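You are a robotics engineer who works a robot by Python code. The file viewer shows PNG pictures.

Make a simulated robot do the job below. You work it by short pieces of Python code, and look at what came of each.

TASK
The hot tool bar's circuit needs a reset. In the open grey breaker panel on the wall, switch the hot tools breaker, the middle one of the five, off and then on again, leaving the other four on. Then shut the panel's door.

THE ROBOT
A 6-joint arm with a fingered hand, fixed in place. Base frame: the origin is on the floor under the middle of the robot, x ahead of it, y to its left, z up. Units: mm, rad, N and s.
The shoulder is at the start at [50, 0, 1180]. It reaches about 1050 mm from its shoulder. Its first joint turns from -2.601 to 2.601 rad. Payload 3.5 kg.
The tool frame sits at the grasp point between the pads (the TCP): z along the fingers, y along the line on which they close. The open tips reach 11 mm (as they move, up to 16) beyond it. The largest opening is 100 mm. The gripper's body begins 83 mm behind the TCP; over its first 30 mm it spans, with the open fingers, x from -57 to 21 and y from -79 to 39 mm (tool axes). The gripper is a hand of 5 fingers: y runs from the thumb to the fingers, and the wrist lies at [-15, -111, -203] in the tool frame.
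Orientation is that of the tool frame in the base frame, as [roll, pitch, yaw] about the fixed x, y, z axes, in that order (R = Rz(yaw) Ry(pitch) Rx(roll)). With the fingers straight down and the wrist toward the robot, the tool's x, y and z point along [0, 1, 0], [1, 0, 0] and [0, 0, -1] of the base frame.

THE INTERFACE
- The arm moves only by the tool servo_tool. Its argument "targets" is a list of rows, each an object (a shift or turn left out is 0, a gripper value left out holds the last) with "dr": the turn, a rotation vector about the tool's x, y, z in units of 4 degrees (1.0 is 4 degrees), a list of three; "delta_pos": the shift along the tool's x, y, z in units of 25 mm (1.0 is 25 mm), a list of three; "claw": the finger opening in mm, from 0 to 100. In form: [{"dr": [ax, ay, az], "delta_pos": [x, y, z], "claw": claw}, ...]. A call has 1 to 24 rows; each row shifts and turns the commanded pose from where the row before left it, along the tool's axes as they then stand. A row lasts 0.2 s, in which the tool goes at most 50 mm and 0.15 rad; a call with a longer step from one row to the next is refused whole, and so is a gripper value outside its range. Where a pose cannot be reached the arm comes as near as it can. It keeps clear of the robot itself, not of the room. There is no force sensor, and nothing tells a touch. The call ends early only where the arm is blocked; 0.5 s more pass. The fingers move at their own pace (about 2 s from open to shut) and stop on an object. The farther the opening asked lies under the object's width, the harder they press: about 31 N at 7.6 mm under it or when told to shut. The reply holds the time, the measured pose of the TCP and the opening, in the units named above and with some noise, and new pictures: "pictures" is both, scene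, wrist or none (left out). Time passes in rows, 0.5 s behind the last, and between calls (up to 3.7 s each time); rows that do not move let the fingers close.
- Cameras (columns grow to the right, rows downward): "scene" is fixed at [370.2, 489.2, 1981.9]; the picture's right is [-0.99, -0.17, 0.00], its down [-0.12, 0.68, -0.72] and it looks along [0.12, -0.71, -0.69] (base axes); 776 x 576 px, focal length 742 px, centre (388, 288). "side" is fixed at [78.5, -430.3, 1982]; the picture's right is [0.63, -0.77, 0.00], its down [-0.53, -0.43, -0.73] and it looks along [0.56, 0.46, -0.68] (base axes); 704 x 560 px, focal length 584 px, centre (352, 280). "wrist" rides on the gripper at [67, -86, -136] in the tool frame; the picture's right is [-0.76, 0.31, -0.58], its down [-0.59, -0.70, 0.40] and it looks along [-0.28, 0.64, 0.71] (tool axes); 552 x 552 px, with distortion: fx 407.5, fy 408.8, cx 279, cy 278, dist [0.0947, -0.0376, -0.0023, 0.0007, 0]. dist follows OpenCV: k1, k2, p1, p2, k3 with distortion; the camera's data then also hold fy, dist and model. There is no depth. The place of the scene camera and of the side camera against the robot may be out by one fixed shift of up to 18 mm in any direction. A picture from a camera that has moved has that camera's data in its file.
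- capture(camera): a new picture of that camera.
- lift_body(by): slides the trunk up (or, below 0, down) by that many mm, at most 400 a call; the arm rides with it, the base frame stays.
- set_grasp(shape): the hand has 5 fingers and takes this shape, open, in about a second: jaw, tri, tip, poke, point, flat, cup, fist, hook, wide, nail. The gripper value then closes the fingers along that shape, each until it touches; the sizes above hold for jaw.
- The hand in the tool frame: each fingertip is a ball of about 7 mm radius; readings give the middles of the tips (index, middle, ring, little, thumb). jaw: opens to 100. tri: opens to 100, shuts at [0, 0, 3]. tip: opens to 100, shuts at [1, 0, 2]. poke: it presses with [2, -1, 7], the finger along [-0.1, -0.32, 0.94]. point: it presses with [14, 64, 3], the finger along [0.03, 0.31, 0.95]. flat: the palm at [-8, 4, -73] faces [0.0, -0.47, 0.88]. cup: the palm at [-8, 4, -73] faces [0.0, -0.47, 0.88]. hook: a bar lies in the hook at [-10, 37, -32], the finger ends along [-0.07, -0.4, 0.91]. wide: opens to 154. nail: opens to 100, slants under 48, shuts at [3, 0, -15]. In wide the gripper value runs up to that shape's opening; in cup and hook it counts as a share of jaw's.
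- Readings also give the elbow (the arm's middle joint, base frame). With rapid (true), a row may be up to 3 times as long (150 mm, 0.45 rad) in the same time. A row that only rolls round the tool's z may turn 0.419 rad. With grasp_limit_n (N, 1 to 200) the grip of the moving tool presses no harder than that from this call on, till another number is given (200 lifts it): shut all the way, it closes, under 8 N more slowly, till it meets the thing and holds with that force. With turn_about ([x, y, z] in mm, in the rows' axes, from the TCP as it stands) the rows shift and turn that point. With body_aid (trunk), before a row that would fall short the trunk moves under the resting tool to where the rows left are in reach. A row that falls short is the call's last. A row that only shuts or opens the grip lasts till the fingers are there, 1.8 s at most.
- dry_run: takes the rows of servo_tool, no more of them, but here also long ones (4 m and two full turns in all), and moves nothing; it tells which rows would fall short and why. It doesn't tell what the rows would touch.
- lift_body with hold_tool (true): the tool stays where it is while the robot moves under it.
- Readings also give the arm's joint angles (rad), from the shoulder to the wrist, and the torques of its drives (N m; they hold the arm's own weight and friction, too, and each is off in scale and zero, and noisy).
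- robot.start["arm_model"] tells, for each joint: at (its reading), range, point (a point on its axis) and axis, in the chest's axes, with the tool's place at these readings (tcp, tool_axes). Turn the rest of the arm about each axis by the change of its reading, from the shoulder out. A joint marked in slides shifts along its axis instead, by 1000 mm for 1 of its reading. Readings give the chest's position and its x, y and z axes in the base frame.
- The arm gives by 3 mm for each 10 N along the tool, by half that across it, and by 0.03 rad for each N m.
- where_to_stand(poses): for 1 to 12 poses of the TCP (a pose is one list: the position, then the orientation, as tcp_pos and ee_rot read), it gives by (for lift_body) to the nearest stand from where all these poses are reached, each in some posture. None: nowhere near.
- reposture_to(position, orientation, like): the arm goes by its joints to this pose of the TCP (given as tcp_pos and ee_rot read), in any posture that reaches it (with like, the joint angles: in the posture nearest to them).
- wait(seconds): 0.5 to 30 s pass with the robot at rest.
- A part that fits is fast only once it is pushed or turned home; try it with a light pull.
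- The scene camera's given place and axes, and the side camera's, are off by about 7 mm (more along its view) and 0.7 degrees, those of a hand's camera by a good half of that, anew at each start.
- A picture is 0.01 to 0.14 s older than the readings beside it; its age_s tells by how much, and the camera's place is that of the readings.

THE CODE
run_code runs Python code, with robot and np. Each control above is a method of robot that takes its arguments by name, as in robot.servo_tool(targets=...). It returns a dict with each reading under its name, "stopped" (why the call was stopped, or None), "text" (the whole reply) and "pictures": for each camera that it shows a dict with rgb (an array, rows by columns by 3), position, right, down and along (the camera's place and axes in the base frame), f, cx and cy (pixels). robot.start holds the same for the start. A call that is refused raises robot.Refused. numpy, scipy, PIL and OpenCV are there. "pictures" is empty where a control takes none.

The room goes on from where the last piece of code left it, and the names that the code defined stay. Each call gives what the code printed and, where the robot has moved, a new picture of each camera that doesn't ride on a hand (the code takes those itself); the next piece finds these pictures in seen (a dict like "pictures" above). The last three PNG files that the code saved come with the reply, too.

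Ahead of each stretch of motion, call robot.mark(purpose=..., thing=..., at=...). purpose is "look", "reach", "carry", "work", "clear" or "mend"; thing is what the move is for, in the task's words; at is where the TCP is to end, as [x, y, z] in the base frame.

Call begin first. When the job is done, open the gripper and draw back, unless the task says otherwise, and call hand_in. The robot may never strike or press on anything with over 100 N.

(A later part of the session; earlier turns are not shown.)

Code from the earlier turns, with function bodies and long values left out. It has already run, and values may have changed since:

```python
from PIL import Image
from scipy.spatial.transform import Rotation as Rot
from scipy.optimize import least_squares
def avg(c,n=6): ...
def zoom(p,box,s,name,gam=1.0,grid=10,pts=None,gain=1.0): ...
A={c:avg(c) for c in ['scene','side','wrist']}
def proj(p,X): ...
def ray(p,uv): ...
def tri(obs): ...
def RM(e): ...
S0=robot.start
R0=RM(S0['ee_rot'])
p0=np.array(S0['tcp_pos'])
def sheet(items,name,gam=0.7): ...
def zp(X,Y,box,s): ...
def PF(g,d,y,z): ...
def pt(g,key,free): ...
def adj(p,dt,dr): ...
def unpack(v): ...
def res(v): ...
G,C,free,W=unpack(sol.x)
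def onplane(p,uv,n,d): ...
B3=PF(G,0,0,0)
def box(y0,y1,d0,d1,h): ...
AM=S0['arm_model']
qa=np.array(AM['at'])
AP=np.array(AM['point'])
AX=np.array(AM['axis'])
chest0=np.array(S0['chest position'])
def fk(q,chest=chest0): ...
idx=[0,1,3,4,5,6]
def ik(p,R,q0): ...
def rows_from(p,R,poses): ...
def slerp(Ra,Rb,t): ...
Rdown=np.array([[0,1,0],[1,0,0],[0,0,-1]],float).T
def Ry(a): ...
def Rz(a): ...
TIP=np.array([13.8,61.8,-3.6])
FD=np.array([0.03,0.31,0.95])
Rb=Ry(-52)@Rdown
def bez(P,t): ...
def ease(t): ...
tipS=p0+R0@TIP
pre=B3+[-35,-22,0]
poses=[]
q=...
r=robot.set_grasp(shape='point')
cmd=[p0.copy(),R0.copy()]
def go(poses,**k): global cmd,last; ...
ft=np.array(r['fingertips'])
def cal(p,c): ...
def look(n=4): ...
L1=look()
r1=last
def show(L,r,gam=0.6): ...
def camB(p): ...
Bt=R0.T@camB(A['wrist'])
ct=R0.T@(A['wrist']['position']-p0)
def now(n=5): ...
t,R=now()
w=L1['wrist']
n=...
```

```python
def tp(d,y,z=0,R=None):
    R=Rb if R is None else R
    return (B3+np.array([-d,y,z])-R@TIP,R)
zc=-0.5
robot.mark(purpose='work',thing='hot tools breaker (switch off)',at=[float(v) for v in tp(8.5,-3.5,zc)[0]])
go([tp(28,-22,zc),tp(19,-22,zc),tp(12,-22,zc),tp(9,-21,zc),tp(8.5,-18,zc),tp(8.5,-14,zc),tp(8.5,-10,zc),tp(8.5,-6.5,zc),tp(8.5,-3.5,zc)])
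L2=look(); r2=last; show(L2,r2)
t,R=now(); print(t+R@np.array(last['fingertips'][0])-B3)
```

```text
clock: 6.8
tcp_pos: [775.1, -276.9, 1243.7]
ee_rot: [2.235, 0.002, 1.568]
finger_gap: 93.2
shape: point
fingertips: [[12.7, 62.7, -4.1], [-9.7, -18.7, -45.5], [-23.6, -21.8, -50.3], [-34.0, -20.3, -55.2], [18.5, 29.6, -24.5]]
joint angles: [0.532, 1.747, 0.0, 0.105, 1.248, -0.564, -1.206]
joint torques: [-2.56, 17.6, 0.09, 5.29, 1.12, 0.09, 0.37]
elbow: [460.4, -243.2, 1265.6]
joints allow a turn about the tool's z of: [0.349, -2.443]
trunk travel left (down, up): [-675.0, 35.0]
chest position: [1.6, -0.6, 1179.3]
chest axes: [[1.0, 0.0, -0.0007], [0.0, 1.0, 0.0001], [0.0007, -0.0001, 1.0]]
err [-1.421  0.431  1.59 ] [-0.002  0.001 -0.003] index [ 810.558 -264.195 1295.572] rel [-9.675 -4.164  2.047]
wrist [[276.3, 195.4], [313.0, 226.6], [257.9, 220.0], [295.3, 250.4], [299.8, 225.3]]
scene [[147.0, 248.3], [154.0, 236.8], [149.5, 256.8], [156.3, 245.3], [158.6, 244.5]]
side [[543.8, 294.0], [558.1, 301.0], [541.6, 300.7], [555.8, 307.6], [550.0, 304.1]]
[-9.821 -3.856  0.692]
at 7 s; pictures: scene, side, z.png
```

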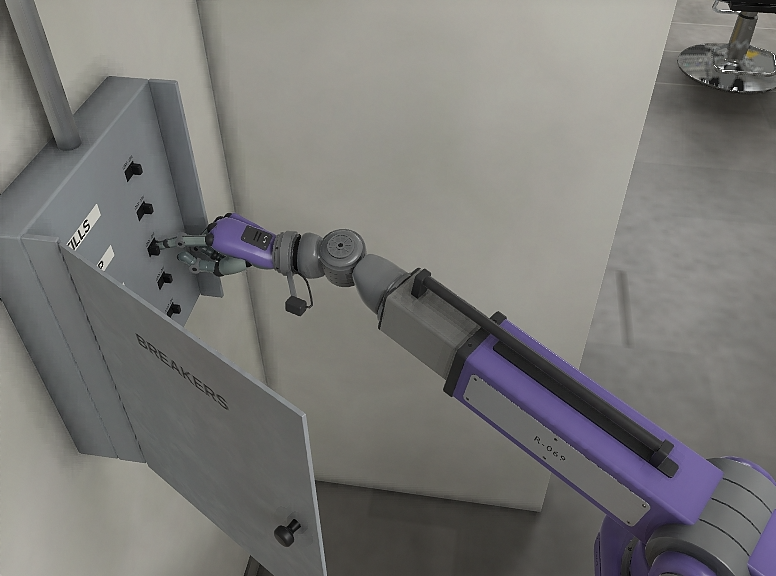

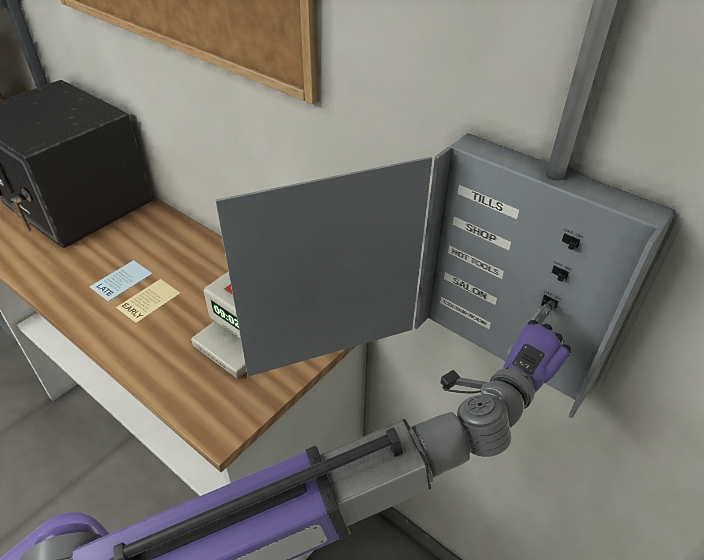

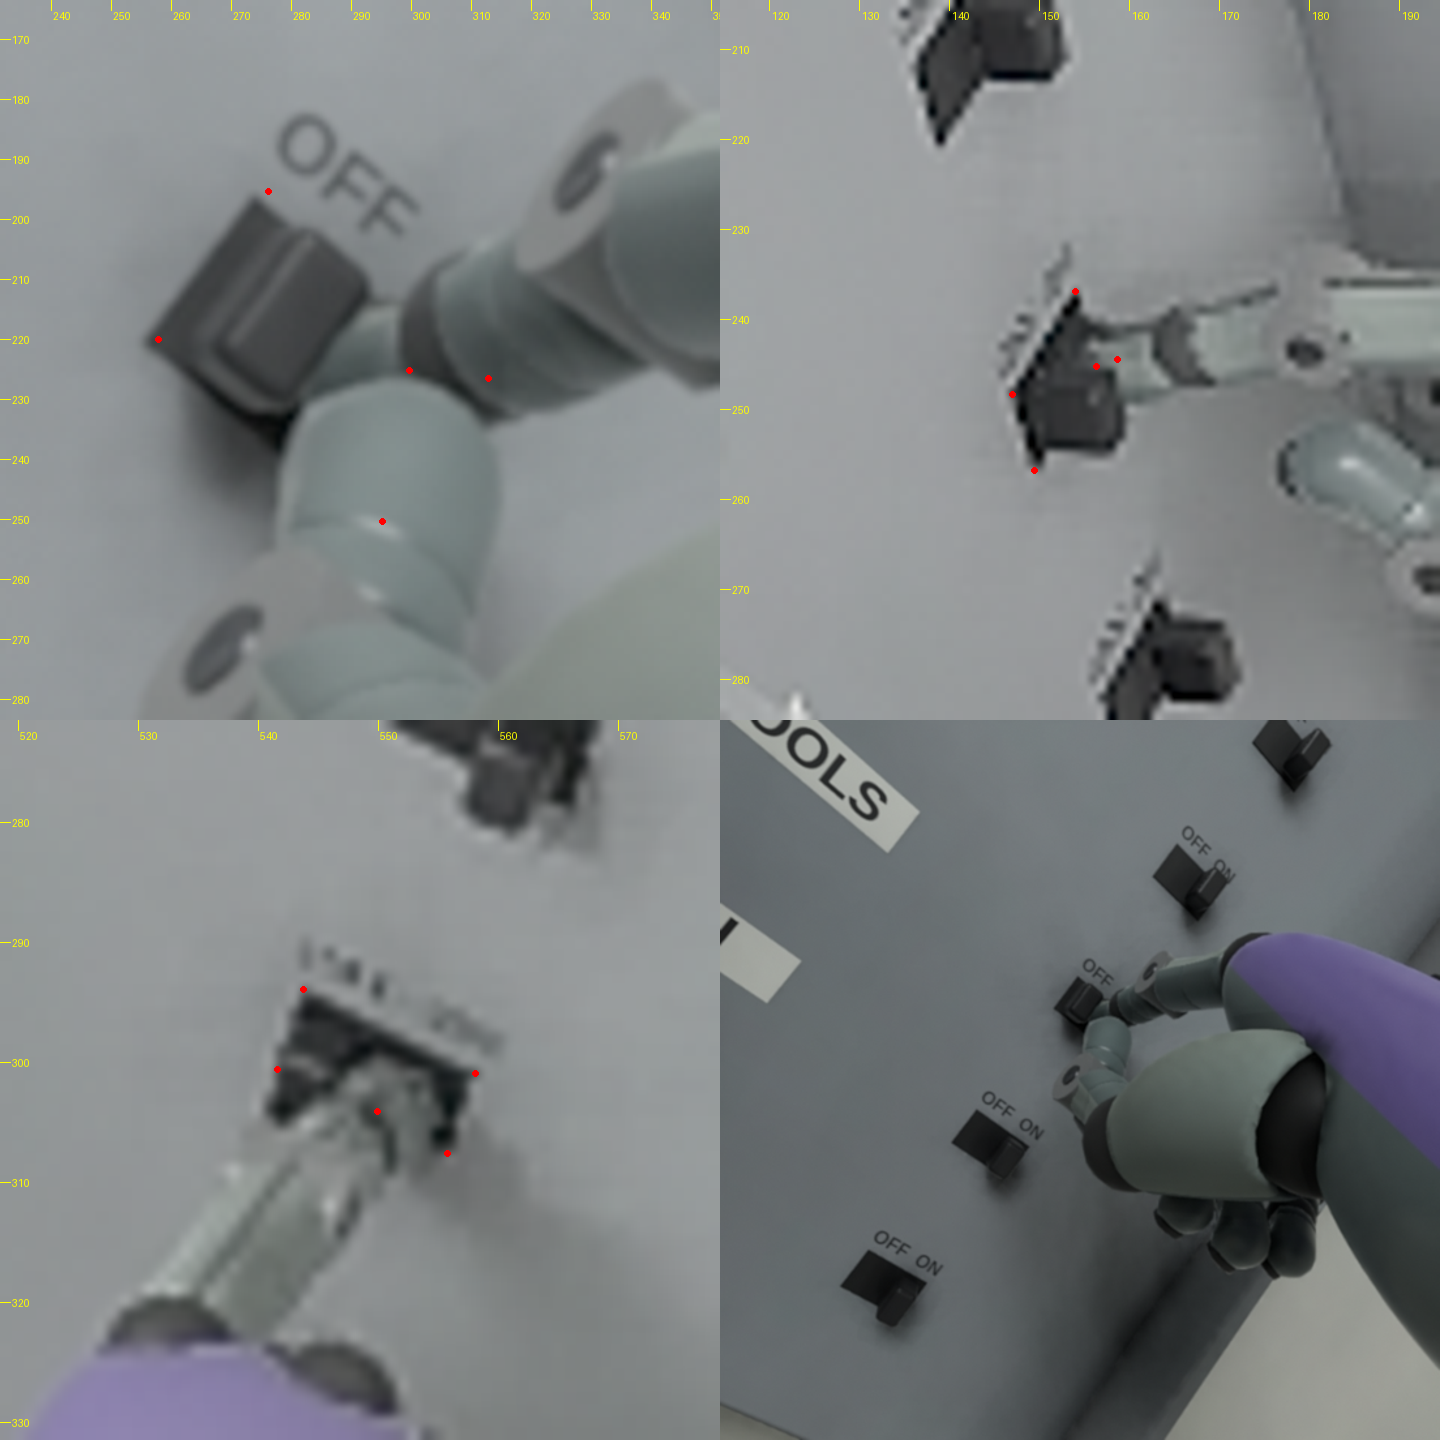

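```python
robot.mark(purpose='reach',thing='hot tools breaker (its OFF side)',at=[float(v) for v in tp(8.5,21,zc)[0]])
go([tp(12,-6,zc),tp(21,-5,zc),tp(26,3,zc),tp(26,13,zc),tp(21,21,zc),tp(13,22,zc),tp(8.5,21,zc)])
L3=look(); r3=last; show(L3,r3)
t,R=now(); print(t+R@np.array(last['fingertips'][0])-B3)
```

```text
clock: 8.6
tcp_pos: [775.0, -254.1, 1242.1]
ee_rot: [2.236, 0.0, 1.573]
finger_gap: 93.2
shape: point
fingertips: [[14.1, 62.0, -3.3], [-9.7, -18.7, -45.5], [-23.6, -21.8, -50.3], [-34.0, -20.3, -55.2], [18.5, 29.6, -24.5]]
joint angles: [0.496, 1.751, 0.0, 0.094, 1.216, -0.532, -1.178]
joint torques: [-2.18, 16.47, 0.03, 5.22, 1.1, 0.39, 0.27]
elbow: [462.6, -221.9, 1264.9]
joints allow a turn about the tool's z of: [0.175, -2.443]
trunk travel left (down, up): [-675.0, 35.0]
chest position: [1.6, -0.4, 1179.3]
chest axes: [[1.0, 0.0, -0.0007], [0.0, 1.0, 0.0], [0.0007, 0.0, 1.0]]
err [-1.521 -1.269 -0.01 ] [-0.     0.002  0.002] index [ 810.64  -239.921 1292.918] rel [-9.592 20.109 -0.608]
wrist [[307.6, 224.5], [342.4, 253.9], [289.7, 248.5], [325.1, 277.2], [292.8, 229.0]]
scene [[147.0, 248.3], [154.0, 236.8], [149.5, 256.8], [156.3, 245.3], [152.5, 256.9]]
side [[543.8, 294.0], [558.1, 301.0], [541.6, 300.7], [555.8, 307.6], [536.2, 298.6]]
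[-8.439 19.779  0.886]
at 9 s; pictures: scene, side, z.png
```

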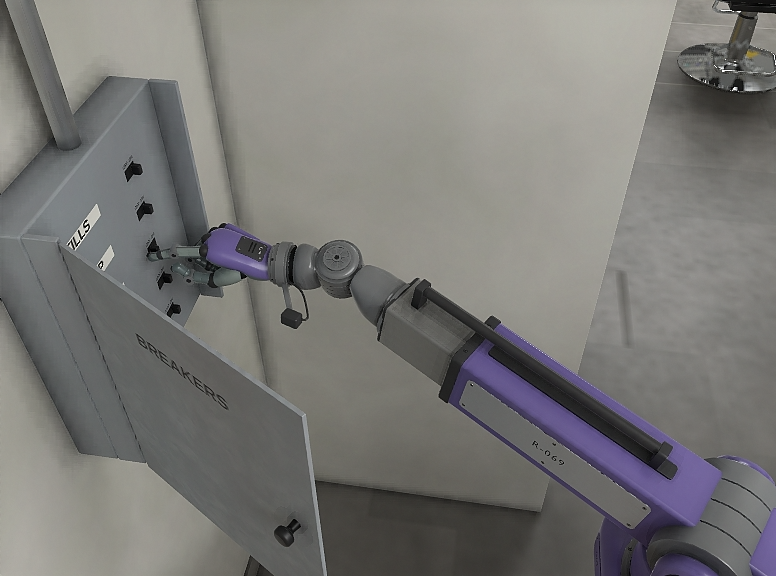

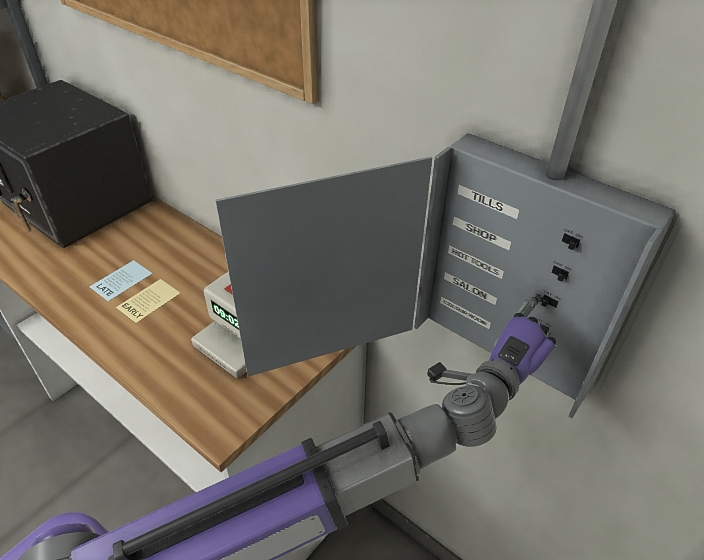

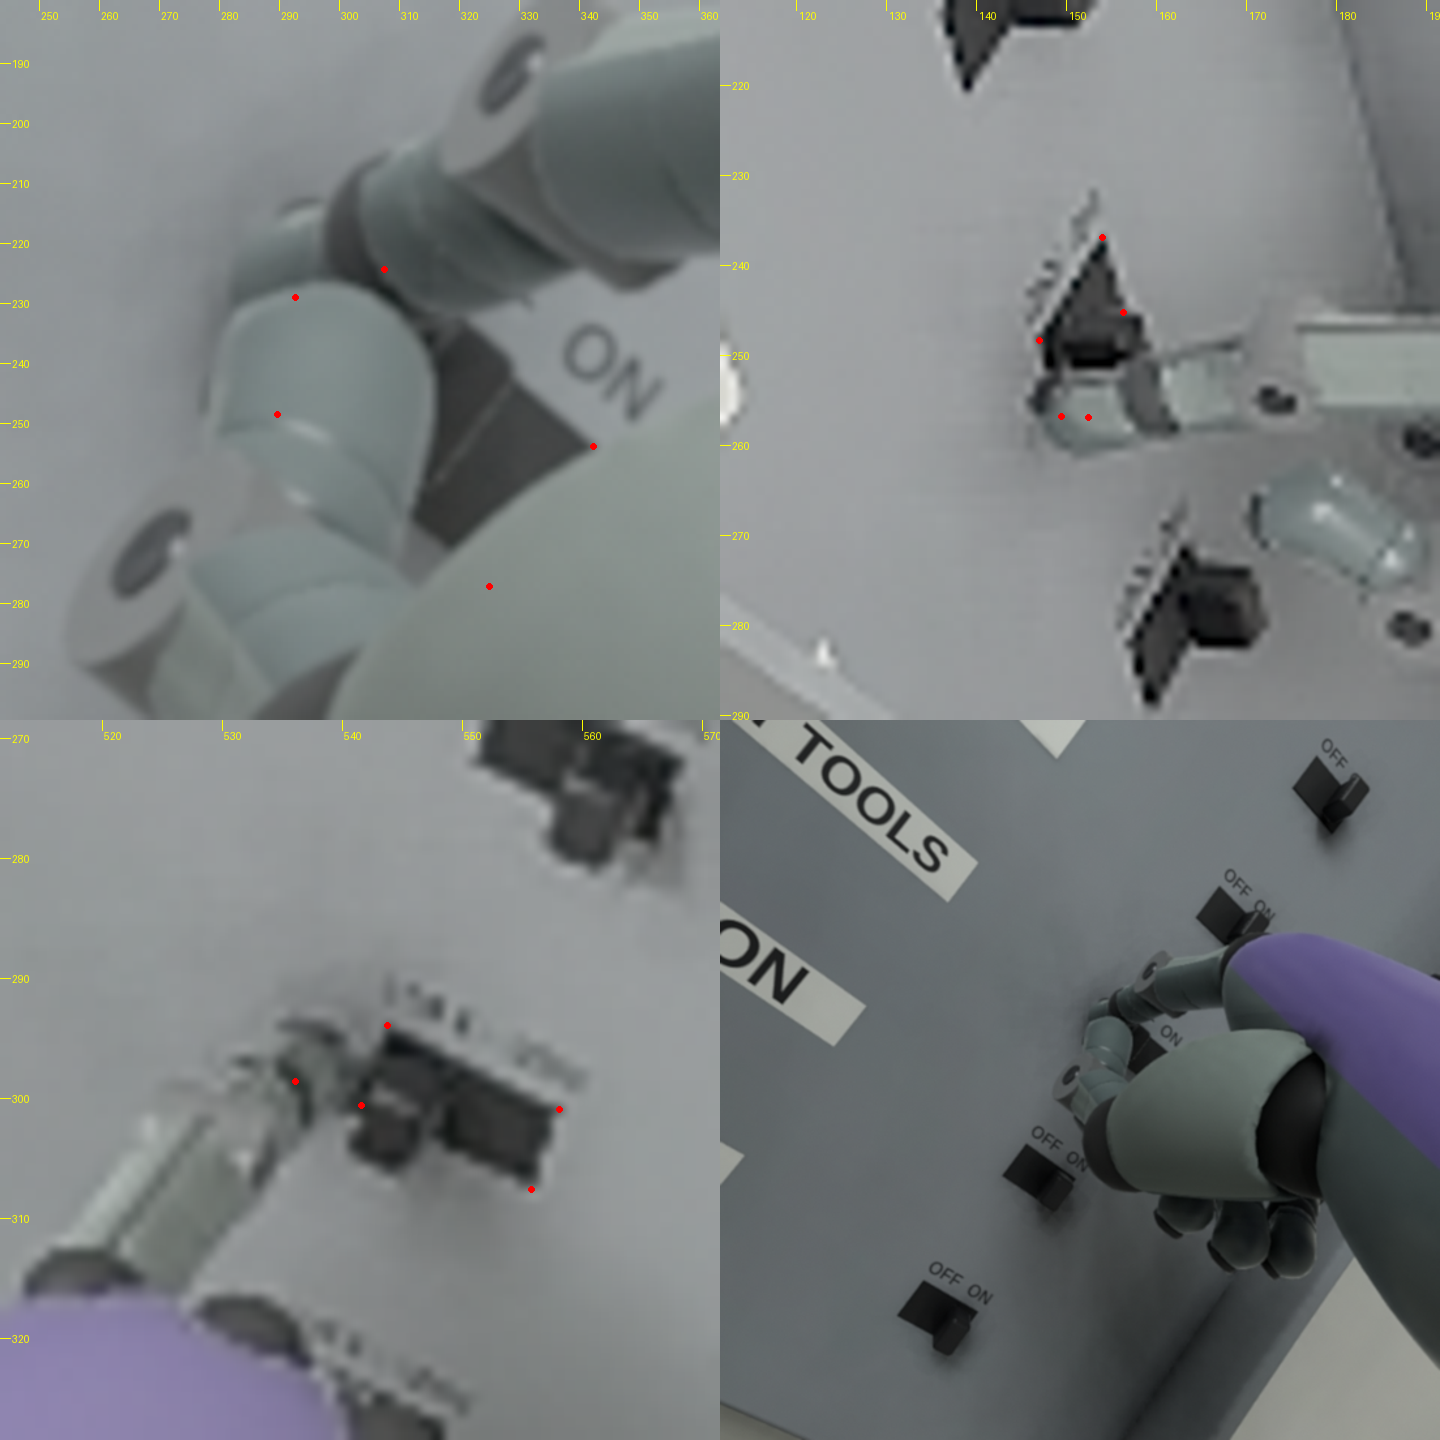

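```python
robot.mark(purpose='work',thing='hot tools breaker (switch on)',at=[float(v) for v in tp(8.5,2.5,zc)[0]])
go([tp(8.5,18,zc),tp(8.5,14,zc),tp(8.5,10,zc),tp(8.5,6,zc),tp(8.5,2.5,zc)])
L4=look(); r4=last; show(L4,r4)
t,R=now(); print(t+R@np.array(last['fingertips'][0])-B3)
```

```text
clock: 10.1
tcp_pos: [775.1, -270.9, 1242.2]
ee_rot: [2.237, 0.005, 1.572]
finger_gap: 0.0
shape: point
fingertips: [[15.0, 63.5, -3.5], [-9.7, -18.7, -45.5], [-23.6, -21.8, -50.3], [-34.0, -20.3, -55.2], [18.5, 29.6, -24.5]]
joint angles: [0.524, 1.745, 0.0, 0.101, 1.244, -0.559, -1.206]
joint torques: [-0.49, 17.75, -0.01, 6.59, 0.98, 0.83, 0.23]
elbow: [459.8, -234.1, 1262.3]
joints allow a turn about the tool's z of: [0.349, -2.443]
trunk travel left (down, up): [-675.0, 35.0]
chest position: [1.6, -0.1, 1179.3]
chest axes: [[1.0, 0.0001, -0.0007], [-0.0001, 1.0, -0.0003], [0.0007, 0.0003, 1.0]]
err [-1.421  0.431  0.09 ] [-0.005  0.003  0.001] index [ 811.573 -255.596 1294.209] rel [-8.659  4.435  0.684]
wrist [[287.1, 201.4], [323.3, 232.5], [268.7, 225.9], [305.5, 256.2], [295.6, 222.8]]
scene [[147.0, 248.3], [154.0, 236.8], [149.5, 256.8], [156.3, 245.3], [155.9, 249.0]]
side [[543.8, 294.0], [558.1, 301.0], [541.6, 300.7], [555.8, 307.6], [545.2, 302.0]]
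[-7.644  4.526  0.004]
at 10 s; pictures: scene, side, z.png
```

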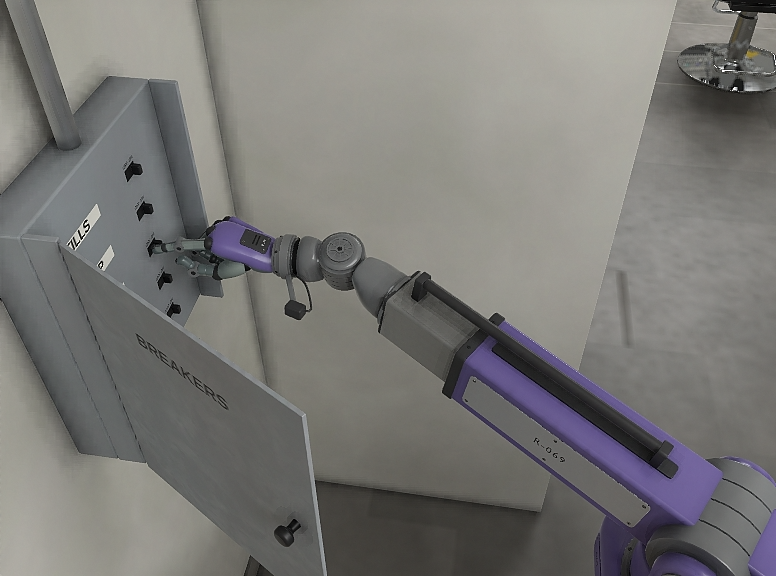

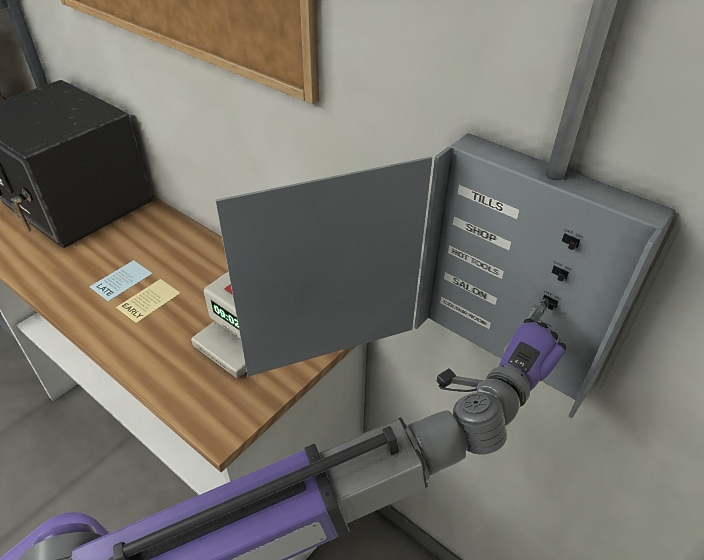

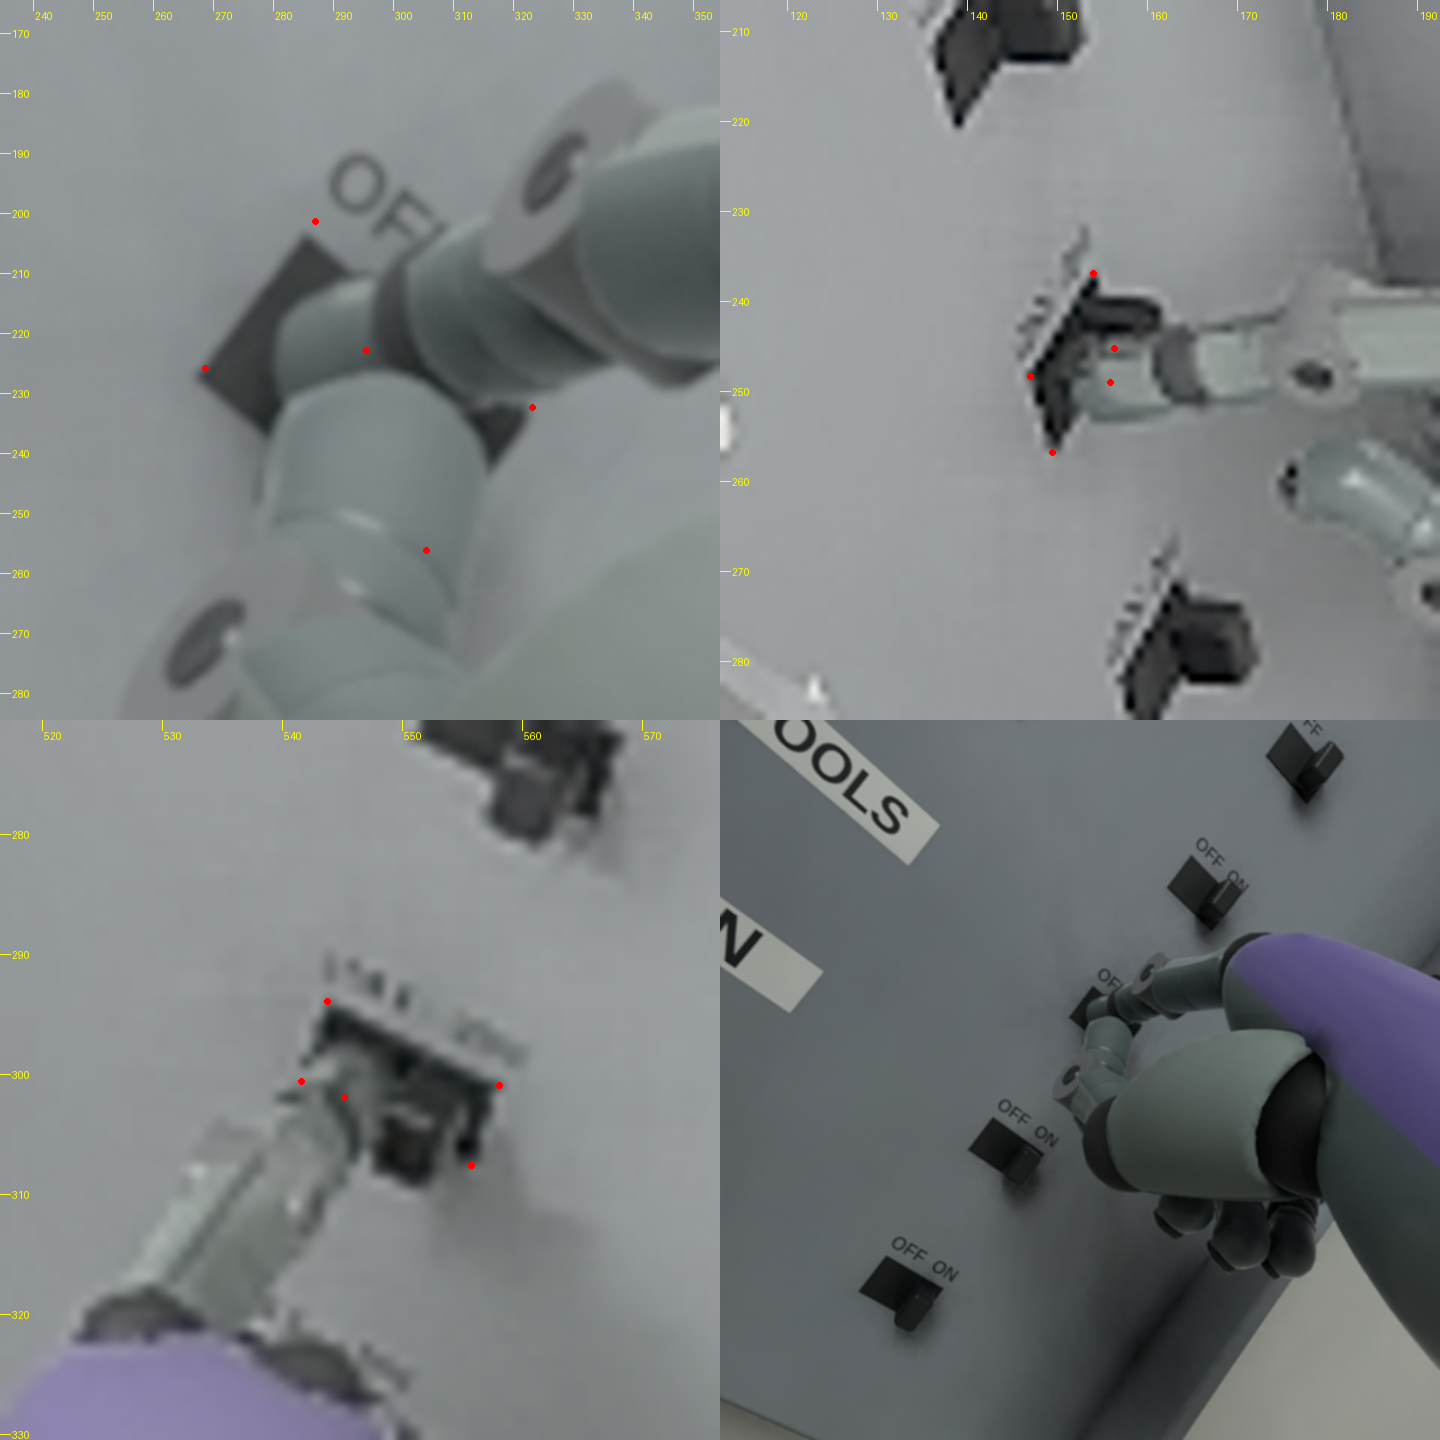

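```python
H=np.array([778.0,-29.5]); TH0=np.degrees(np.arctan2(-(481.7-H[0]),-(141.1-H[1]))); DW=np.hypot(481.7-H[0],141.1-H[1]); print(TH0,DW)
def en(th):
    a=np.radians(th); return np.array([-np.sin(a),-np.cos(a),0]),np.array([-np.cos(a),np.sin(a),0])
H3=np.r_[H,0]
e,nn=en(TH0)
kb=onplane(C['scene'],(297,521.5),nn,nn@H3+2); print('knob base',kb,(kb-H3)@e)
SP=np.array([[13,52,-33,10],[12,42,-52,9],[10,30,-72,12],[18.5,29.6,-24.5,8],[19,8,-28,10],[10,-25,-55,14],[5,-35,-90,20],
 [-10,8,-35,11],[-26,6,-39,11],[-42,2,-48,11],[-10,30,-75,12],[-28,28,-78,12],[-46,24,-84,12],[-15,0,-100,35],[-40,5,-100,20],[-15,-40,-125,35],[-15,-70,-150,42],[-15,-111,-203,58],[72,-97,-148,30],[35,-90,-160,20]],float)
SH=np.array([50.8,-0.4,1179.7]); WC=np.array([-15,-111,-203.])
def spheres(p,R):
    c=p+SP[:,:3]@R.T; w=p+R@WC; Lw=np.linalg.norm(w-SH); u=(w-SH)/Lw
    s=np.linspace(250,Lw,14); 
    return np.r_[c,SH+s[:,None]*u],np.r_[SP[:,3],np.full(14,58.)]
def dbox(c,lo,hi):
    d=np.maximum(lo-c,c-hi); return np.linalg.norm(np.maximum(d,0),axis=1)+np.minimum(d.max(1),0)
def ddoor(c,th):
    e,n=en(th); l=np.c_[(c-H3)@e,(c-H3)@n,c[:,2]]
    return np.minimum(dbox(l,np.array([0,-2,1100]),np.array([DW+1,2,1500])),dbox(l,np.array([300,0,1283]),np.array([330,38,1317])))
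def dfix(c):
    return np.minimum.reduce([dbox(c,np.array([808,-369,1100]),np.array([900,-30,1500])),dbox(c,np.array([780,-369,1100]),np.array([900,-362,1500])),dbox(c,np.array([780,-37,1100]),np.array([900,-30,1500])),865-c[:,0]-30*(c[:,2]>1500)])
lo=np.array(AM['range'])[idx,0];hi=np.array(AM['range'])[idx,1]
def fk6(x):
    q=np.zeros(7);q[idx]=x;return fk(q)[:2]
mar=np.array([.05,.05,.02,.15,.12,.15]); sc6=np.array([2,2,3,1,1,1.])
ths=np.linspace(TH0,0,9)
def mk(psi,pitch,roll):
    R=Rz(psi)@Ry(-pitch)@Rdown
    return R@Rot.from_rotvec(np.radians(roll)*np.array([0,.602,.798])).as_matrix()
def solve_arc(rho,h):
    X=[];q=qa.copy();q[4]=-0.7;q[0]=-0.5;q[6]=0
    for th in ths:
        e,n=en(th);R=mk(-15-35*th/TH0,35,30*th/TH0);t=H3+rho*e+9*n+[0,0,h];q=ik(t-R@TIP,R,q);X.append(q[idx])
    def f(v):
        X=v.reshape(-1,6);r=[]
        for x,th in zip(X,ths):
            p,R=fk6(x);e,n=en(th);t=p+R@TIP
            r+=list((t-(H3+rho*e+9*n+[0,0,h])))
            c,rad=spheres(p,R);d=ddoor(c,th)-rad; need=np.r_[3,10,np.full(len(d)-2,22.)];need[3]=12;need[17:]=35
            r+=list(0.5*np.minimum(d-need,0))
            r+=list(100*np.maximum(0,lo+mar-x)*sc6)+list(100*np.maximum(0,x-hi+mar)*sc6)
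            r+=[20*max(0,0.5-abs(x[4]))]
        r+=list((3*np.diff(X,axis=0)*sc6).ravel())+list((10*np.diff(X,2,axis=0)*sc6).ravel())
        r+=list(1.5*(R@FD-[0.85,0,-0.5]))
        return np.array(r)
    s=least_squares(f,np.ravel(X),max_nfev=40);X=s.x.reshape(-1,6);print('rho',rho,'h',h,'cost',s.cost)
    for x,th in zip(X,ths):
        p,R=fk6(x);c,rad=spheres(p,R);d=ddoor(c,th)-rad;e,n=en(th)
        print(round(th),x.round(2),(p+R@TIP).round(0),(p+R@WC).round(0),'F.n',round(-(R@FD)@n,2),'clear',d[1:17].min().round(),d[17:].min().round(),'x',R[:,0].round(2))
    return X
import time;t0=time.time()
Xa=solve_arc(260,1460);print(time.time()-t0)
```

```text
119.93195192391867 341.9035682762027
knob base [ 507.89   128.329 1300.792] 312.83436212460094
rho 260 h 1460 cost 7.180921982069888
120 [-0.7   1.97  0.12 -1.76 -1.89  2.32] [ 557.  108. 1460.] [ 478.  357. 1414.] F.n 0.39 clear 22.0 109.0 x [0.34 0.16 0.92]
105 [-0.63  2.01  0.08 -1.77 -1.89  2.1 ] [ 529.   46. 1460.] [ 461.  299. 1417.] F.n 0.68 clear 36.0 119.0 x [0.51 0.17 0.84]
90 [-0.52  2.05  0.06 -1.74 -1.87  1.88] [ 518.  -21. 1460.] [ 465.  237. 1425.] F.n 0.89 clear 37.0 136.0 x [0.67 0.13 0.73]
75 [-0.38  2.08  0.05 -1.67 -1.82  1.67] [ 525.  -88. 1460.] [ 482.  173. 1439.] F.n 0.96 clear 33.0 168.0 x [0.82 0.07 0.57]
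60 [-0.24  2.1   0.06 -1.57 -1.75  1.46] [ 548. -152. 1460.] [ 506.  110. 1456.] F.n 0.9 clear 28.0 139.0 x [0.92 0.05 0.4 ]
45 [-0.11  2.12  0.09 -1.44 -1.64  1.26] [ 588. -207. 1460.] [ 533.   52. 1476.] F.n 0.76 clear 24.0 103.0 x [0.97 0.08 0.23]
30 [-0.    2.13  0.12 -1.28 -1.52  1.08] [ 640. -250. 1460.] [ 560.    0. 1496.] F.n 0.61 clear 20.0 73.0 x [0.98 0.18 0.09]
15 [ 0.08  2.13  0.15 -1.1  -1.38  0.91] [ 702. -278. 1460.] [ 588.  -45. 1515.] F.n 0.49 clear 17.0 51.0 x [0.94 0.34 0.  ]
0 [ 0.15  2.12  0.19 -0.9  -1.23  0.75] [ 769. -289. 1460.] [ 616.  -84. 1529.] F.n 0.41 clear 15.0 35.0 x [ 0.86  0.51 -0.03]
19.65195941925049
at 10 s; pictures: none, as the robot has not moved
```

```python
from scipy.interpolate import PchipInterpolator as PC
def arcpose(th,par,gap=9):
    T=[0,40,80,TH0]
    f=lambda k: float(PC(T,par[k],extrapolate=True)(np.clip(th,0,TH0)))
    R=mk(f('psi'),f('pitch'),f('roll'));e,n=en(th);t=H3+par['rho']*e+gap*n+[0,0,par['h']]
    return t-R@TIP,R
def ev(par):
    q=qa.copy();q[0]=-0.6;q[4]=-1.2;q[6]=1
    print(par)
    for th in ths:
        p,R=arcpose(th,par);q=ik(p,R,q);c,rad=spheres(p,R);d=ddoor(c,th)-rad;e,n=en(th);x=q[idx]
        print(round(th),x.round(2),'margin',np.minimum(x-lo,hi-x)[[1,2,4]].round(2),(p+R@WC).round(0),'F.n',round(-(R@FD)@n,2),'clear',d[0].round(),d[1:17].min().round(),1+d[1:17].argmin(),d[17:].min().round())
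ev(dict(rho=260,h=1460,psi=[-25,-50,-70,-70],pitch=[35,30,30,30],roll=[0,10,25,40]))
ev(dict(rho=260,h=1460,psi=[-25,-50,-65,-62],pitch=[30,20,15,15],roll=[0,10,25,40]))
ev(dict(rho=260,h=1460,psi=[-25,-55,-72,-70],pitch=[45,45,45,45],roll=[0,15,30,45]))
```

```text
{'rho': 260, 'h': 1460, 'psi': [-25, -50, -70, -70], 'pitch': [35, 30, 30, 30], 'roll': [0, 10, 25, 40]}
120 [-0.7   2.15  0.16 -1.4  -2.07  1.8 ] margin [ 0.25  0.16 -0.06] [ 460.  344. 1533.] F.n 0.33 clear 7.0 13.0 11 110.0
105 [-0.64  2.21  0.11 -1.4  -2.03  1.63] margin [ 0.19  0.11 -0.02] [ 429.  281. 1534.] F.n 0.51 clear 13.0 28.0 1 129.0
90 [-0.53  2.27  0.07 -1.36 -1.96  1.45] margin [0.14 0.07 0.05] [ 415.  212. 1536.] F.n 0.66 clear 18.0 35.0 1 159.0
75 [-0.37  2.31  0.05 -1.27 -1.84  1.28] margin [0.1  0.05 0.16] [ 417.  142. 1537.] F.n 0.74 clear 20.0 37.0 3 184.0
60 [-0.17  2.34  0.03 -1.08 -1.65  1.05] margin [0.06 0.03 0.36] [ 413.   62. 1539.] F.n 0.76 clear 21.0 36.0 3 177.0
45 [ 0.06  2.35  0.03 -0.79 -1.42  0.78] margin [0.06 0.03 0.59] [ 417.  -21. 1541.] F.n 0.75 clear 20.0 35.0 3 172.0
30 [ 0.23  2.3   0.06 -0.53 -1.23  0.54] margin [0.11 0.06 0.78] [ 442.  -94. 1541.] F.n 0.74 clear 20.0 34.0 3 163.0
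15 [ 0.35  2.23  0.1  -0.28 -1.05  0.29] margin [0.18 0.1  0.95] [ 479. -156. 1535.] F.n 0.74 clear 20.0 33.0 3 154.0
0 [ 0.41  2.16  0.14 -0.03 -0.9   0.03] margin [0.25 0.14 1.11] [ 525. -207. 1524.] F.n 0.74 clear 20.0 32.0 3 145.0
{'rho': 260, 'h': 1460, 'psi': [-25, -50, -65, -62], 'pitch': [30, 20, 15, 15], 'roll': [0, 10, 25, 40]}
120 [-0.66  2.27  0.17 -1.11 -2.09  1.75] margin [ 0.14  0.16 -0.09] [ 441.  304. 1597.] F.n 0.12 clear 1.0 -4.0 11 97.0
105 [-0.59  2.33  0.13 -1.12 -2.1   1.58] margin [ 0.08  0.13 -0.09] [ 418.  244. 1598.] F.n 0.31 clear 7.0 18.0 1 112.0
90 [-0.46  2.38  0.1  -1.09 -2.05  1.39] margin [ 0.03  0.1  -0.04] [ 407.  177. 1599.] F.n 0.45 clear 11.0 25.0 1 139.0
75 [-0.29  2.41  0.08 -1.   -1.96  1.19] margin [-0.    0.08  0.05] [ 411.  107. 1600.] F.n 0.53 clear 14.0 29.0 1 170.0
60 [-0.09  2.42  0.07 -0.85 -1.79  0.96] margin [-0.01  0.07  0.21] [ 415.   33. 1595.] F.n 0.58 clear 15.0 32.0 1 171.0
45 [ 0.1   2.39  0.08 -0.65 -1.59  0.72] margin [0.02 0.08 0.42] [ 427.  -38. 1587.] F.n 0.62 clear 16.0 33.0 1 165.0
30 [ 0.25  2.33  0.1  -0.46 -1.39  0.51] margin [0.07 0.1  0.61] [ 454. -102. 1578.] F.n 0.64 clear 17.0 33.0 3 156.0
15 [ 0.35  2.26  0.12 -0.26 -1.2   0.28] margin [0.15 0.12 0.81] [ 489. -159. 1564.] F.n 0.66 clear 18.0 33.0 3 148.0
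0 [ 0.41  2.18  0.16 -0.03 -1.01  0.02] margin [0.23 0.16 0.99] [ 531. -210. 1546.] F.n 0.69 clear 18.0 32.0 3 143.0
{'rho': 260, 'h': 1460, 'psi': [-25, -55, -72, -70], 'pitch': [45, 45, 45, 45], 'roll': [0, 15, 30, 45]}
120 [-0.72  2.05  0.13 -1.62 -1.96  1.89] margin [0.36 0.13 0.05] [ 459.  355. 1464.] F.n 0.39 clear 9.0 16.0 11 116.0
105 [-0.65  2.1   0.08 -1.62 -1.93  1.74] margin [0.31 0.08 0.08] [ 435.  294. 1465.] F.n 0.63 clear 17.0 33.0 1 135.0
90 [-0.55  2.15  0.04 -1.58 -1.84  1.59] margin [0.26 0.04 0.16] [ 423.  227. 1466.] F.n 0.79 clear 22.0 38.0 3 155.0
75 [-0.4   2.19  0.02 -1.5  -1.71  1.46] margin [0.22 0.02 0.29] [ 425.  158. 1467.] F.n 0.89 clear 25.0 37.0 3 184.0
60 [-0.22  2.22 -0.   -1.34 -1.5   1.29] margin [ 0.19 -0.    0.51] [ 424.   82. 1469.] F.n 0.91 clear 25.0 35.0 3 179.0
45 [-0.01  2.23 -0.   -1.1  -1.24  1.09] margin [ 0.18 -0.    0.77] [ 428.    5. 1471.] F.n 0.9 clear 25.0 34.0 3 169.0
30 [ 0.17  2.2   0.02 -0.84 -1.    0.85] margin [0.21 0.02 1.  ] [ 448.  -67. 1474.] F.n 0.87 clear 24.0 32.0 3 157.0
15 [ 0.31  2.15  0.06 -0.5  -0.8   0.51] margin [0.25 0.06 1.21] [ 478. -138. 1476.] F.n 0.85 clear 23.0 31.0 3 150.0
0 [ 0.41  2.1   0.11 -0.04 -0.67  0.03] margin [0.31 0.11 1.34] [ 518. -204. 1479.] F.n 0.82 clear 22.0 31.0 3 147.0
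at 10 s; pictures: none, as the robot has not moved
```

```python
par=dict(rho=245,h=1462,psi=[-25,-58,-71,-64],pitch=[40,39,42,46],roll=[10,25,45,65])
ev(par)
pS,RS=arcpose(TH0,par,gap=32)
q=qa.copy();q[0]=-0.7;q[4]=-1.6;q[6]=2;qS=ik(pS,RS,q)[idx]
pA,RA=tp(45,10,8)
qA=ik(pA,RA,np.array(last['joint angles']))[idx];print(qA,qS)
def allsph(p,R):
    c,rad=spheres(p,R);return np.r_[[p+R@TIP],c],np.r_[8,rad]
N=14
def f(v):
    X=np.r_[[qA],v.reshape(-1,6),[qS]];r=[];T=[];Rs=[]
    for k,x in enumerate(X):
        p,R=fk6(x);T.append(p+R@TIP);Rs.append(R)
        if 0<k<N:
            c,rad=allsph(p,R);d=ddoor(c,TH0)-rad;need=38 if k<N-2 else 28
            r+=list(1.0*np.minimum(d-need,0))+list(np.minimum(dfix(c)-rad-35,0))
            r+=list(100*np.maximum(0,lo+mar*[1,1,1,1,.8,1]-x)*sc6)+list(100*np.maximum(0,x-hi+mar)*sc6)
            r+=[60*max(0,0.55-abs(x[4]))]
    T=np.array(T);dR=np.array([Rot.from_matrix(b@a.T).as_rotvec() for a,b in zip(Rs[:-1],Rs[1:])])
    r+=list((5*np.diff(X,axis=0)*sc6).ravel())+list((15*np.diff(X,2,axis=0)*sc6).ravel())
    r+=list(0.05*np.diff(T,axis=0).ravel())+list(0.12*np.diff(T,2,axis=0).ravel())+list(15*dR.ravel())+list(30*np.diff(dR,axis=0).ravel())
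    return np.array(r)
X0=[]
for k in range(1,N):
    s=k/N;x=qA+(qS-qA)*s;b=np.sin(np.pi*s**1.5);x[1]+=(2.36-x[1])*min(1,1.2*b);x[2]+=0.1*b;X0.append(x)
t0=time.time();s=least_squares(f,np.ravel(X0),max_nfev=25);print(s.cost,time.time()-t0)
XT=np.r_[[qA],s.x.reshape(-1,6),[qS]]
for x in XT:
    p,R=fk6(x);c,rad=allsph(p,R);d=ddoor(c,TH0)-rad
    print(x.round(2),(p+R@TIP).round(),(p+R@WC).round(),(R@FD).round(2),d.min().round(),d.argmin(),(dfix(c)-rad).min().round())
```

```text
{'rho': 245, 'h': 1462, 'psi': [-25, -58, -71, -64], 'pitch': [40, 39, 42, 46], 'roll': [10, 25, 45, 65]}
120 [-0.7   2.06  0.12 -1.58 -1.84  2.23] margin [0.35 0.12 0.16] [ 457.  341. 1461.] F.n 0.26 clear 5.0 12.0 12 109.0
105 [-0.63  2.1   0.09 -1.57 -1.87  2.06] margin [0.31 0.09 0.14] [ 447.  289. 1468.] F.n 0.56 clear 15.0 30.0 1 127.0
90 [-0.53  2.15  0.06 -1.53 -1.83  1.89] margin [0.26 0.06 0.18] [ 441.  228. 1475.] F.n 0.76 clear 21.0 38.0 3 149.0
75 [-0.39  2.19  0.04 -1.44 -1.73  1.71] margin [0.22 0.04 0.28] [ 443.  162. 1482.] F.n 0.86 clear 24.0 36.0 3 182.0
60 [-0.23  2.22  0.03 -1.29 -1.57  1.5 ] margin [0.18 0.03 0.43] [ 445.   93. 1491.] F.n 0.88 clear 24.0 34.0 3 173.0
45 [-0.06  2.24  0.03 -1.09 -1.38  1.27] margin [0.17 0.03 0.63] [ 453.   23. 1497.] F.n 0.87 clear 24.0 32.0 3 158.0
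30 [ 0.1   2.22  0.05 -0.87 -1.17  1.04] margin [0.19 0.05 0.83] [ 471.  -43. 1499.] F.n 0.84 clear 23.0 30.0 3 144.0
15 [ 0.25  2.18  0.08 -0.54 -0.95  0.71] margin [0.22 0.08 1.05] [ 491. -113. 1500.] F.n 0.81 clear 22.0 30.0 3 139.0
0 [ 0.38  2.13  0.12 -0.08 -0.79  0.24] margin [0.28 0.12 1.22] [ 521. -187. 1499.] F.n 0.81 clear 22.0 30.0 3 142.0
[ 0.544  1.769  0.069  1.225 -0.582 -1.175] [-0.712  2.04   0.14  -1.577 -1.856  2.25 ]
110.48737938845194 40.27945613861084
[ 0.54  1.77  0.07  1.23 -0.58 -1.18] [ 775. -250. 1302.] [ 512. -279. 1288.] [ 0.94  0.03 -0.34] 209.0 4 25.0
[ 0.5   1.86  0.05  1.03 -0.58 -0.91] [ 765. -219. 1342.] [ 501. -244. 1331.] [ 0.93  0.04 -0.35] 180.0 0 35.0
[ 0.44  1.95  0.04  0.82 -0.59 -0.64] [ 755. -187. 1382.] [ 491. -209. 1373.] [ 0.93  0.05 -0.36] 149.0 0 45.0
[ 0.38  2.04  0.04  0.61 -0.62 -0.36] [ 745. -155. 1421.] [ 480. -170. 1413.] [ 0.93  0.05 -0.37] 120.0 0 55.0
[ 0.3   2.13  0.04  0.37 -0.66 -0.07] [ 735. -123. 1458.] [ 469. -128. 1452.] [ 0.93  0.04 -0.37] 93.0 0 65.0
[ 0.2   2.21  0.04  0.12 -0.73  0.21] [ 725.  -91. 1493.] [ 459.  -82. 1489.] [ 0.93  0.02 -0.38] 70.0 19 69.0
[ 0.08  2.28  0.05 -0.13 -0.81  0.49] [ 714.  -59. 1525.] [ 450.  -32. 1523.] [ 0.93 -0.01 -0.38] 40.0 19 66.0
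[-0.06  2.33  0.06 -0.4  -0.92  0.76] [ 703.  -27. 1554.] [ 443.   22. 1553.] [ 0.92 -0.06 -0.38] 38.0 5 86.0
[-0.2   2.36  0.08 -0.65 -1.04  1.01] [ 692.    4. 1576.] [ 438.   80. 1578.] [ 0.92 -0.12 -0.37] 41.0 6 113.0
[-0.35  2.36  0.1  -0.89 -1.17  1.24] [ 681.   34. 1590.] [ 438.  140. 1594.] [ 0.91 -0.2  -0.36] 38.0 32 140.0
[-0.47  2.33  0.13 -1.1  -1.31  1.46] [ 671.   63. 1592.] [ 444.  201. 1596.] [ 0.89 -0.29 -0.35] 38.0 10 156.0
[-0.57  2.27  0.15 -1.28 -1.45  1.67] [ 658.   89. 1580.] [ 453.  258. 1583.] [ 0.86 -0.4  -0.32] 38.0 10 169.0
[-0.64  2.2   0.15 -1.41 -1.59  1.87] [ 639.  107. 1553.] [ 462.  305. 1555.] [ 0.81 -0.5  -0.29] 28.0 13 188.0
[-0.68  2.12  0.15 -1.51 -1.72  2.06] [ 612.  116. 1511.] [ 466.  337. 1510.] [ 0.75 -0.6  -0.26] 29.0 13 215.0
[-0.71  2.04  0.14 -1.58 -1.86  2.25] [ 582.  120. 1462.] [ 469.  361. 1461.] [ 0.68 -0.7  -0.22] 22.0 0 241.0
at 10 s; pictures: none, as the robot has not moved
```

```python
from scipy.interpolate import CubicSpline
par=dict(rho=250,h=1460,psi=[-25,-59,-73,-68],pitch=[40,39,42,47],roll=[10,25,42,55])
ev(par)
pS,RS=arcpose(TH0,par,gap=30)
q=np.zeros(7);q[idx]=qS;qS=ik(pS,RS,q)[idx]
Xs=XT.copy();Xs[-1]=qS
Xs[:,1]+=np.array([0,0.01,.02,.03,.04,.04,.035,.02,.005,0.005,.01,.02,.02,.01,0])
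Xs[:,2]+=np.array([0,0,0,0,.005,.015,.03,.04,.04,.03,.015,.005,0,0,0])
Xs[:,0]+=np.array([0,0,0,0,0,0,0,0,0,0,-.01,-.025,-.035,-.03,0])
cs=CubicSpline(np.arange(N+1),Xs)
dense=[tp(8.5,2.5,zc)]
tA=fk6(cs(0.6));tA=tA[0]+tA[1]@TIP
for s_ in np.linspace(0,1,30)[1:]:
    R=slerp(Rb,fk6(cs(0.6))[1],s_**2);t=bez([B3+[-8.5,2.5,zc],B3+[-16,9,zc],B3+[-45,10,5],tA],s_);dense.append((t-R@TIP,R))
dense+=[fk6(cs(u)) for u in np.linspace(0.6,N,200)[1:]]
def resample(dense,n,pw=(3,3)):
    ds=np.array([max(np.linalg.norm(b[0]-a[0])/45,Rot.from_matrix(a[1].T@b[1]).magnitude()/0.13) for a,b in zip(dense[:-1],dense[1:])])
    S=np.r_[0,np.cumsum(ds)]
    v=np.minimum(1,np.minimum((np.arange(n)+0.8)/pw[0],(n-np.arange(n)-0.2)/pw[1]));u=np.cumsum(v)/v.sum()*S[-1];out=[]
    for x in u:
        i=min(np.searchsorted(S,x,side='right')-1,len(dense)-2);f_=(x-S[i])/(S[i+1]-S[i])
        out.append(((1-f_)*dense[i][0]+f_*dense[i+1][0],slerp(dense[i][1],dense[i+1][1],f_)))
    print('len',S[-1],'max step',S[-1]/v.sum());return out
PT=resample(dense,24,(4,4))
q=np.array(last['joint angles'])
for p,R in PT:
    q=ik(p,R,q);c,rad=allsph(p,R);d=ddoor(c,TH0)-rad
    print(q[idx].round(2),(p+R@TIP).round(),d.min().round(),d.argmin(),(dfix(c)-rad).min().round())
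print('dense min',min((ddoor(allsph(p,R)[0],TH0)-allsph(p,R)[1])[1:].min() for p,R in dense))
print(robot.dry_run(targets=rows_from(cmd[0],cmd[1],PT))['text'])
```

```text
{'rho': 250, 'h': 1460, 'psi': [-25, -59, -73, -68], 'pitch': [40, 39, 42, 47], 'roll': [10, 25, 42, 55]}
120 [-0.7   2.04  0.13 -1.62 -1.9   2.07] margin [0.37 0.13 0.11] [ 465.  348. 1454.] F.n 0.35 clear 8.0 14.0 12 110.0
105 [-0.63  2.09  0.09 -1.6  -1.91  1.95] margin [0.32 0.09 0.09] [ 451.  294. 1464.] F.n 0.61 clear 16.0 33.0 1 128.0
90 [-0.53  2.14  0.06 -1.55 -1.86  1.82] margin [0.27 0.06 0.15] [ 443.  230. 1473.] F.n 0.78 clear 21.0 38.0 3 149.0
75 [-0.39  2.18  0.04 -1.46 -1.76  1.68] margin [0.22 0.04 0.25] [ 445.  164. 1481.] F.n 0.87 clear 24.0 36.0 3 182.0
60 [-0.23  2.22  0.03 -1.3  -1.59  1.5 ] margin [0.19 0.03 0.41] [ 447.   93. 1489.] F.n 0.89 clear 24.0 34.0 3 170.0
45 [-0.06  2.23  0.03 -1.1  -1.39  1.28] margin [0.18 0.03 0.62] [ 454.   22. 1495.] F.n 0.87 clear 24.0 32.0 3 156.0
30 [ 0.1   2.21  0.05 -0.88 -1.18  1.05] margin [0.19 0.05 0.83] [ 471.  -45. 1497.] F.n 0.84 clear 23.0 30.0 3 142.0
15 [ 0.26  2.18  0.08 -0.54 -0.95  0.72] margin [0.23 0.08 1.06] [ 491. -116. 1498.] F.n 0.81 clear 22.0 30.0 3 138.0
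0 [ 0.39  2.13  0.12 -0.07 -0.79  0.23] margin [0.28 0.12 1.22] [ 521. -192. 1497.] F.n 0.81 clear 22.0 30.0 3 142.0
len 18.902971226641473 max step 0.9176199624583239
[ 0.52  1.75  0.09  1.24 -0.56 -1.2 ] [ 804. -254. 1294.] 204.0 19 -4.0
[ 0.53  1.76  0.08  1.22 -0.57 -1.16] [ 788. -248. 1301.] 206.0 5 12.0
[ 0.52  1.81  0.06  1.15 -0.58 -1.07] [ 772. -237. 1320.] 197.0 4 28.0
[ 0.49  1.87  0.05  1.02 -0.58 -0.9 ] [ 763. -216. 1351.] 178.0 0 37.0
[ 0.46  1.94  0.05  0.88 -0.59 -0.71] [ 755. -194. 1384.] 156.0 0 45.0
[ 0.42  2.01  0.04  0.73 -0.6  -0.52] [ 745. -171. 1415.] 136.0 0 55.0
[ 0.37  2.08  0.04  0.58 -0.63 -0.32] [ 736. -149. 1447.] 116.0 0 64.0
[ 0.31  2.15  0.04  0.42 -0.65 -0.13] [ 729. -127. 1479.] 99.0 0 71.0
[ 0.25  2.21  0.05  0.24 -0.7   0.08] [ 724. -105. 1510.] 83.0 0 76.0
[ 0.17  2.27  0.06  0.05 -0.75  0.29] [ 723.  -82. 1541.] 65.0 19 75.0
[ 0.08  2.32  0.08 -0.14 -0.81  0.5 ] [ 724.  -59. 1570.] 59.0 19 84.0
[-0.04  2.35  0.1  -0.36 -0.9   0.72] [ 724.  -31. 1592.] 61.0 6 100.0
[-0.17  2.36  0.12 -0.58 -1.    0.94] [ 721.   -0. 1605.] 57.0 32 106.0
[-0.28  2.37  0.13 -0.78 -1.11  1.14] [ 709.   27. 1613.] 42.0 32 118.0
[-0.39  2.36  0.14 -0.96 -1.21  1.31] [ 692.   51. 1614.] 42.0 31 135.0
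[-0.49  2.33  0.14 -1.11 -1.31  1.48] [ 675.   74. 1607.] 51.0 31 152.0
[-0.57  2.3   0.15 -1.24 -1.41  1.63] [ 657.   95. 1599.] 53.0 10 170.0
[-0.64  2.26  0.15 -1.35 -1.51  1.77] [ 641.  113. 1582.] 50.0 13 186.0
[-0.68  2.21  0.15 -1.43 -1.61  1.91] [ 625.  125. 1556.] 35.0 13 202.0
[-0.71  2.15  0.15 -1.5  -1.7   2.04] [ 609.  131. 1524.] 35.0 13 218.0
[-0.72  2.09  0.15 -1.56 -1.79  2.11] [ 594.  128. 1491.] 35.0 0 236.0
[-0.72  2.05  0.14 -1.59 -1.86  2.11] [ 584.  125. 1473.] 27.0 0 241.0
[-0.71  2.03  0.14 -1.61 -1.9   2.09] [ 579.  122. 1464.] 22.0 0 244.0
[-0.71  2.02  0.14 -1.62 -1.91  2.09] [ 576.  121. 1460.] 20.0 0 245.0
dense min 28.958190147545537
every row is in reach
fingertips at the last pose, as now bent (base frame): [[575.0, 120.0, 1462.0], [560.0, 207.0, 1427.0], [550.0, 211.0, 1417.0], [540.0, 210.0, 1411.0], [574.0, 159.0, 1460.0]]
at 10 s; pictures: scene, side
```

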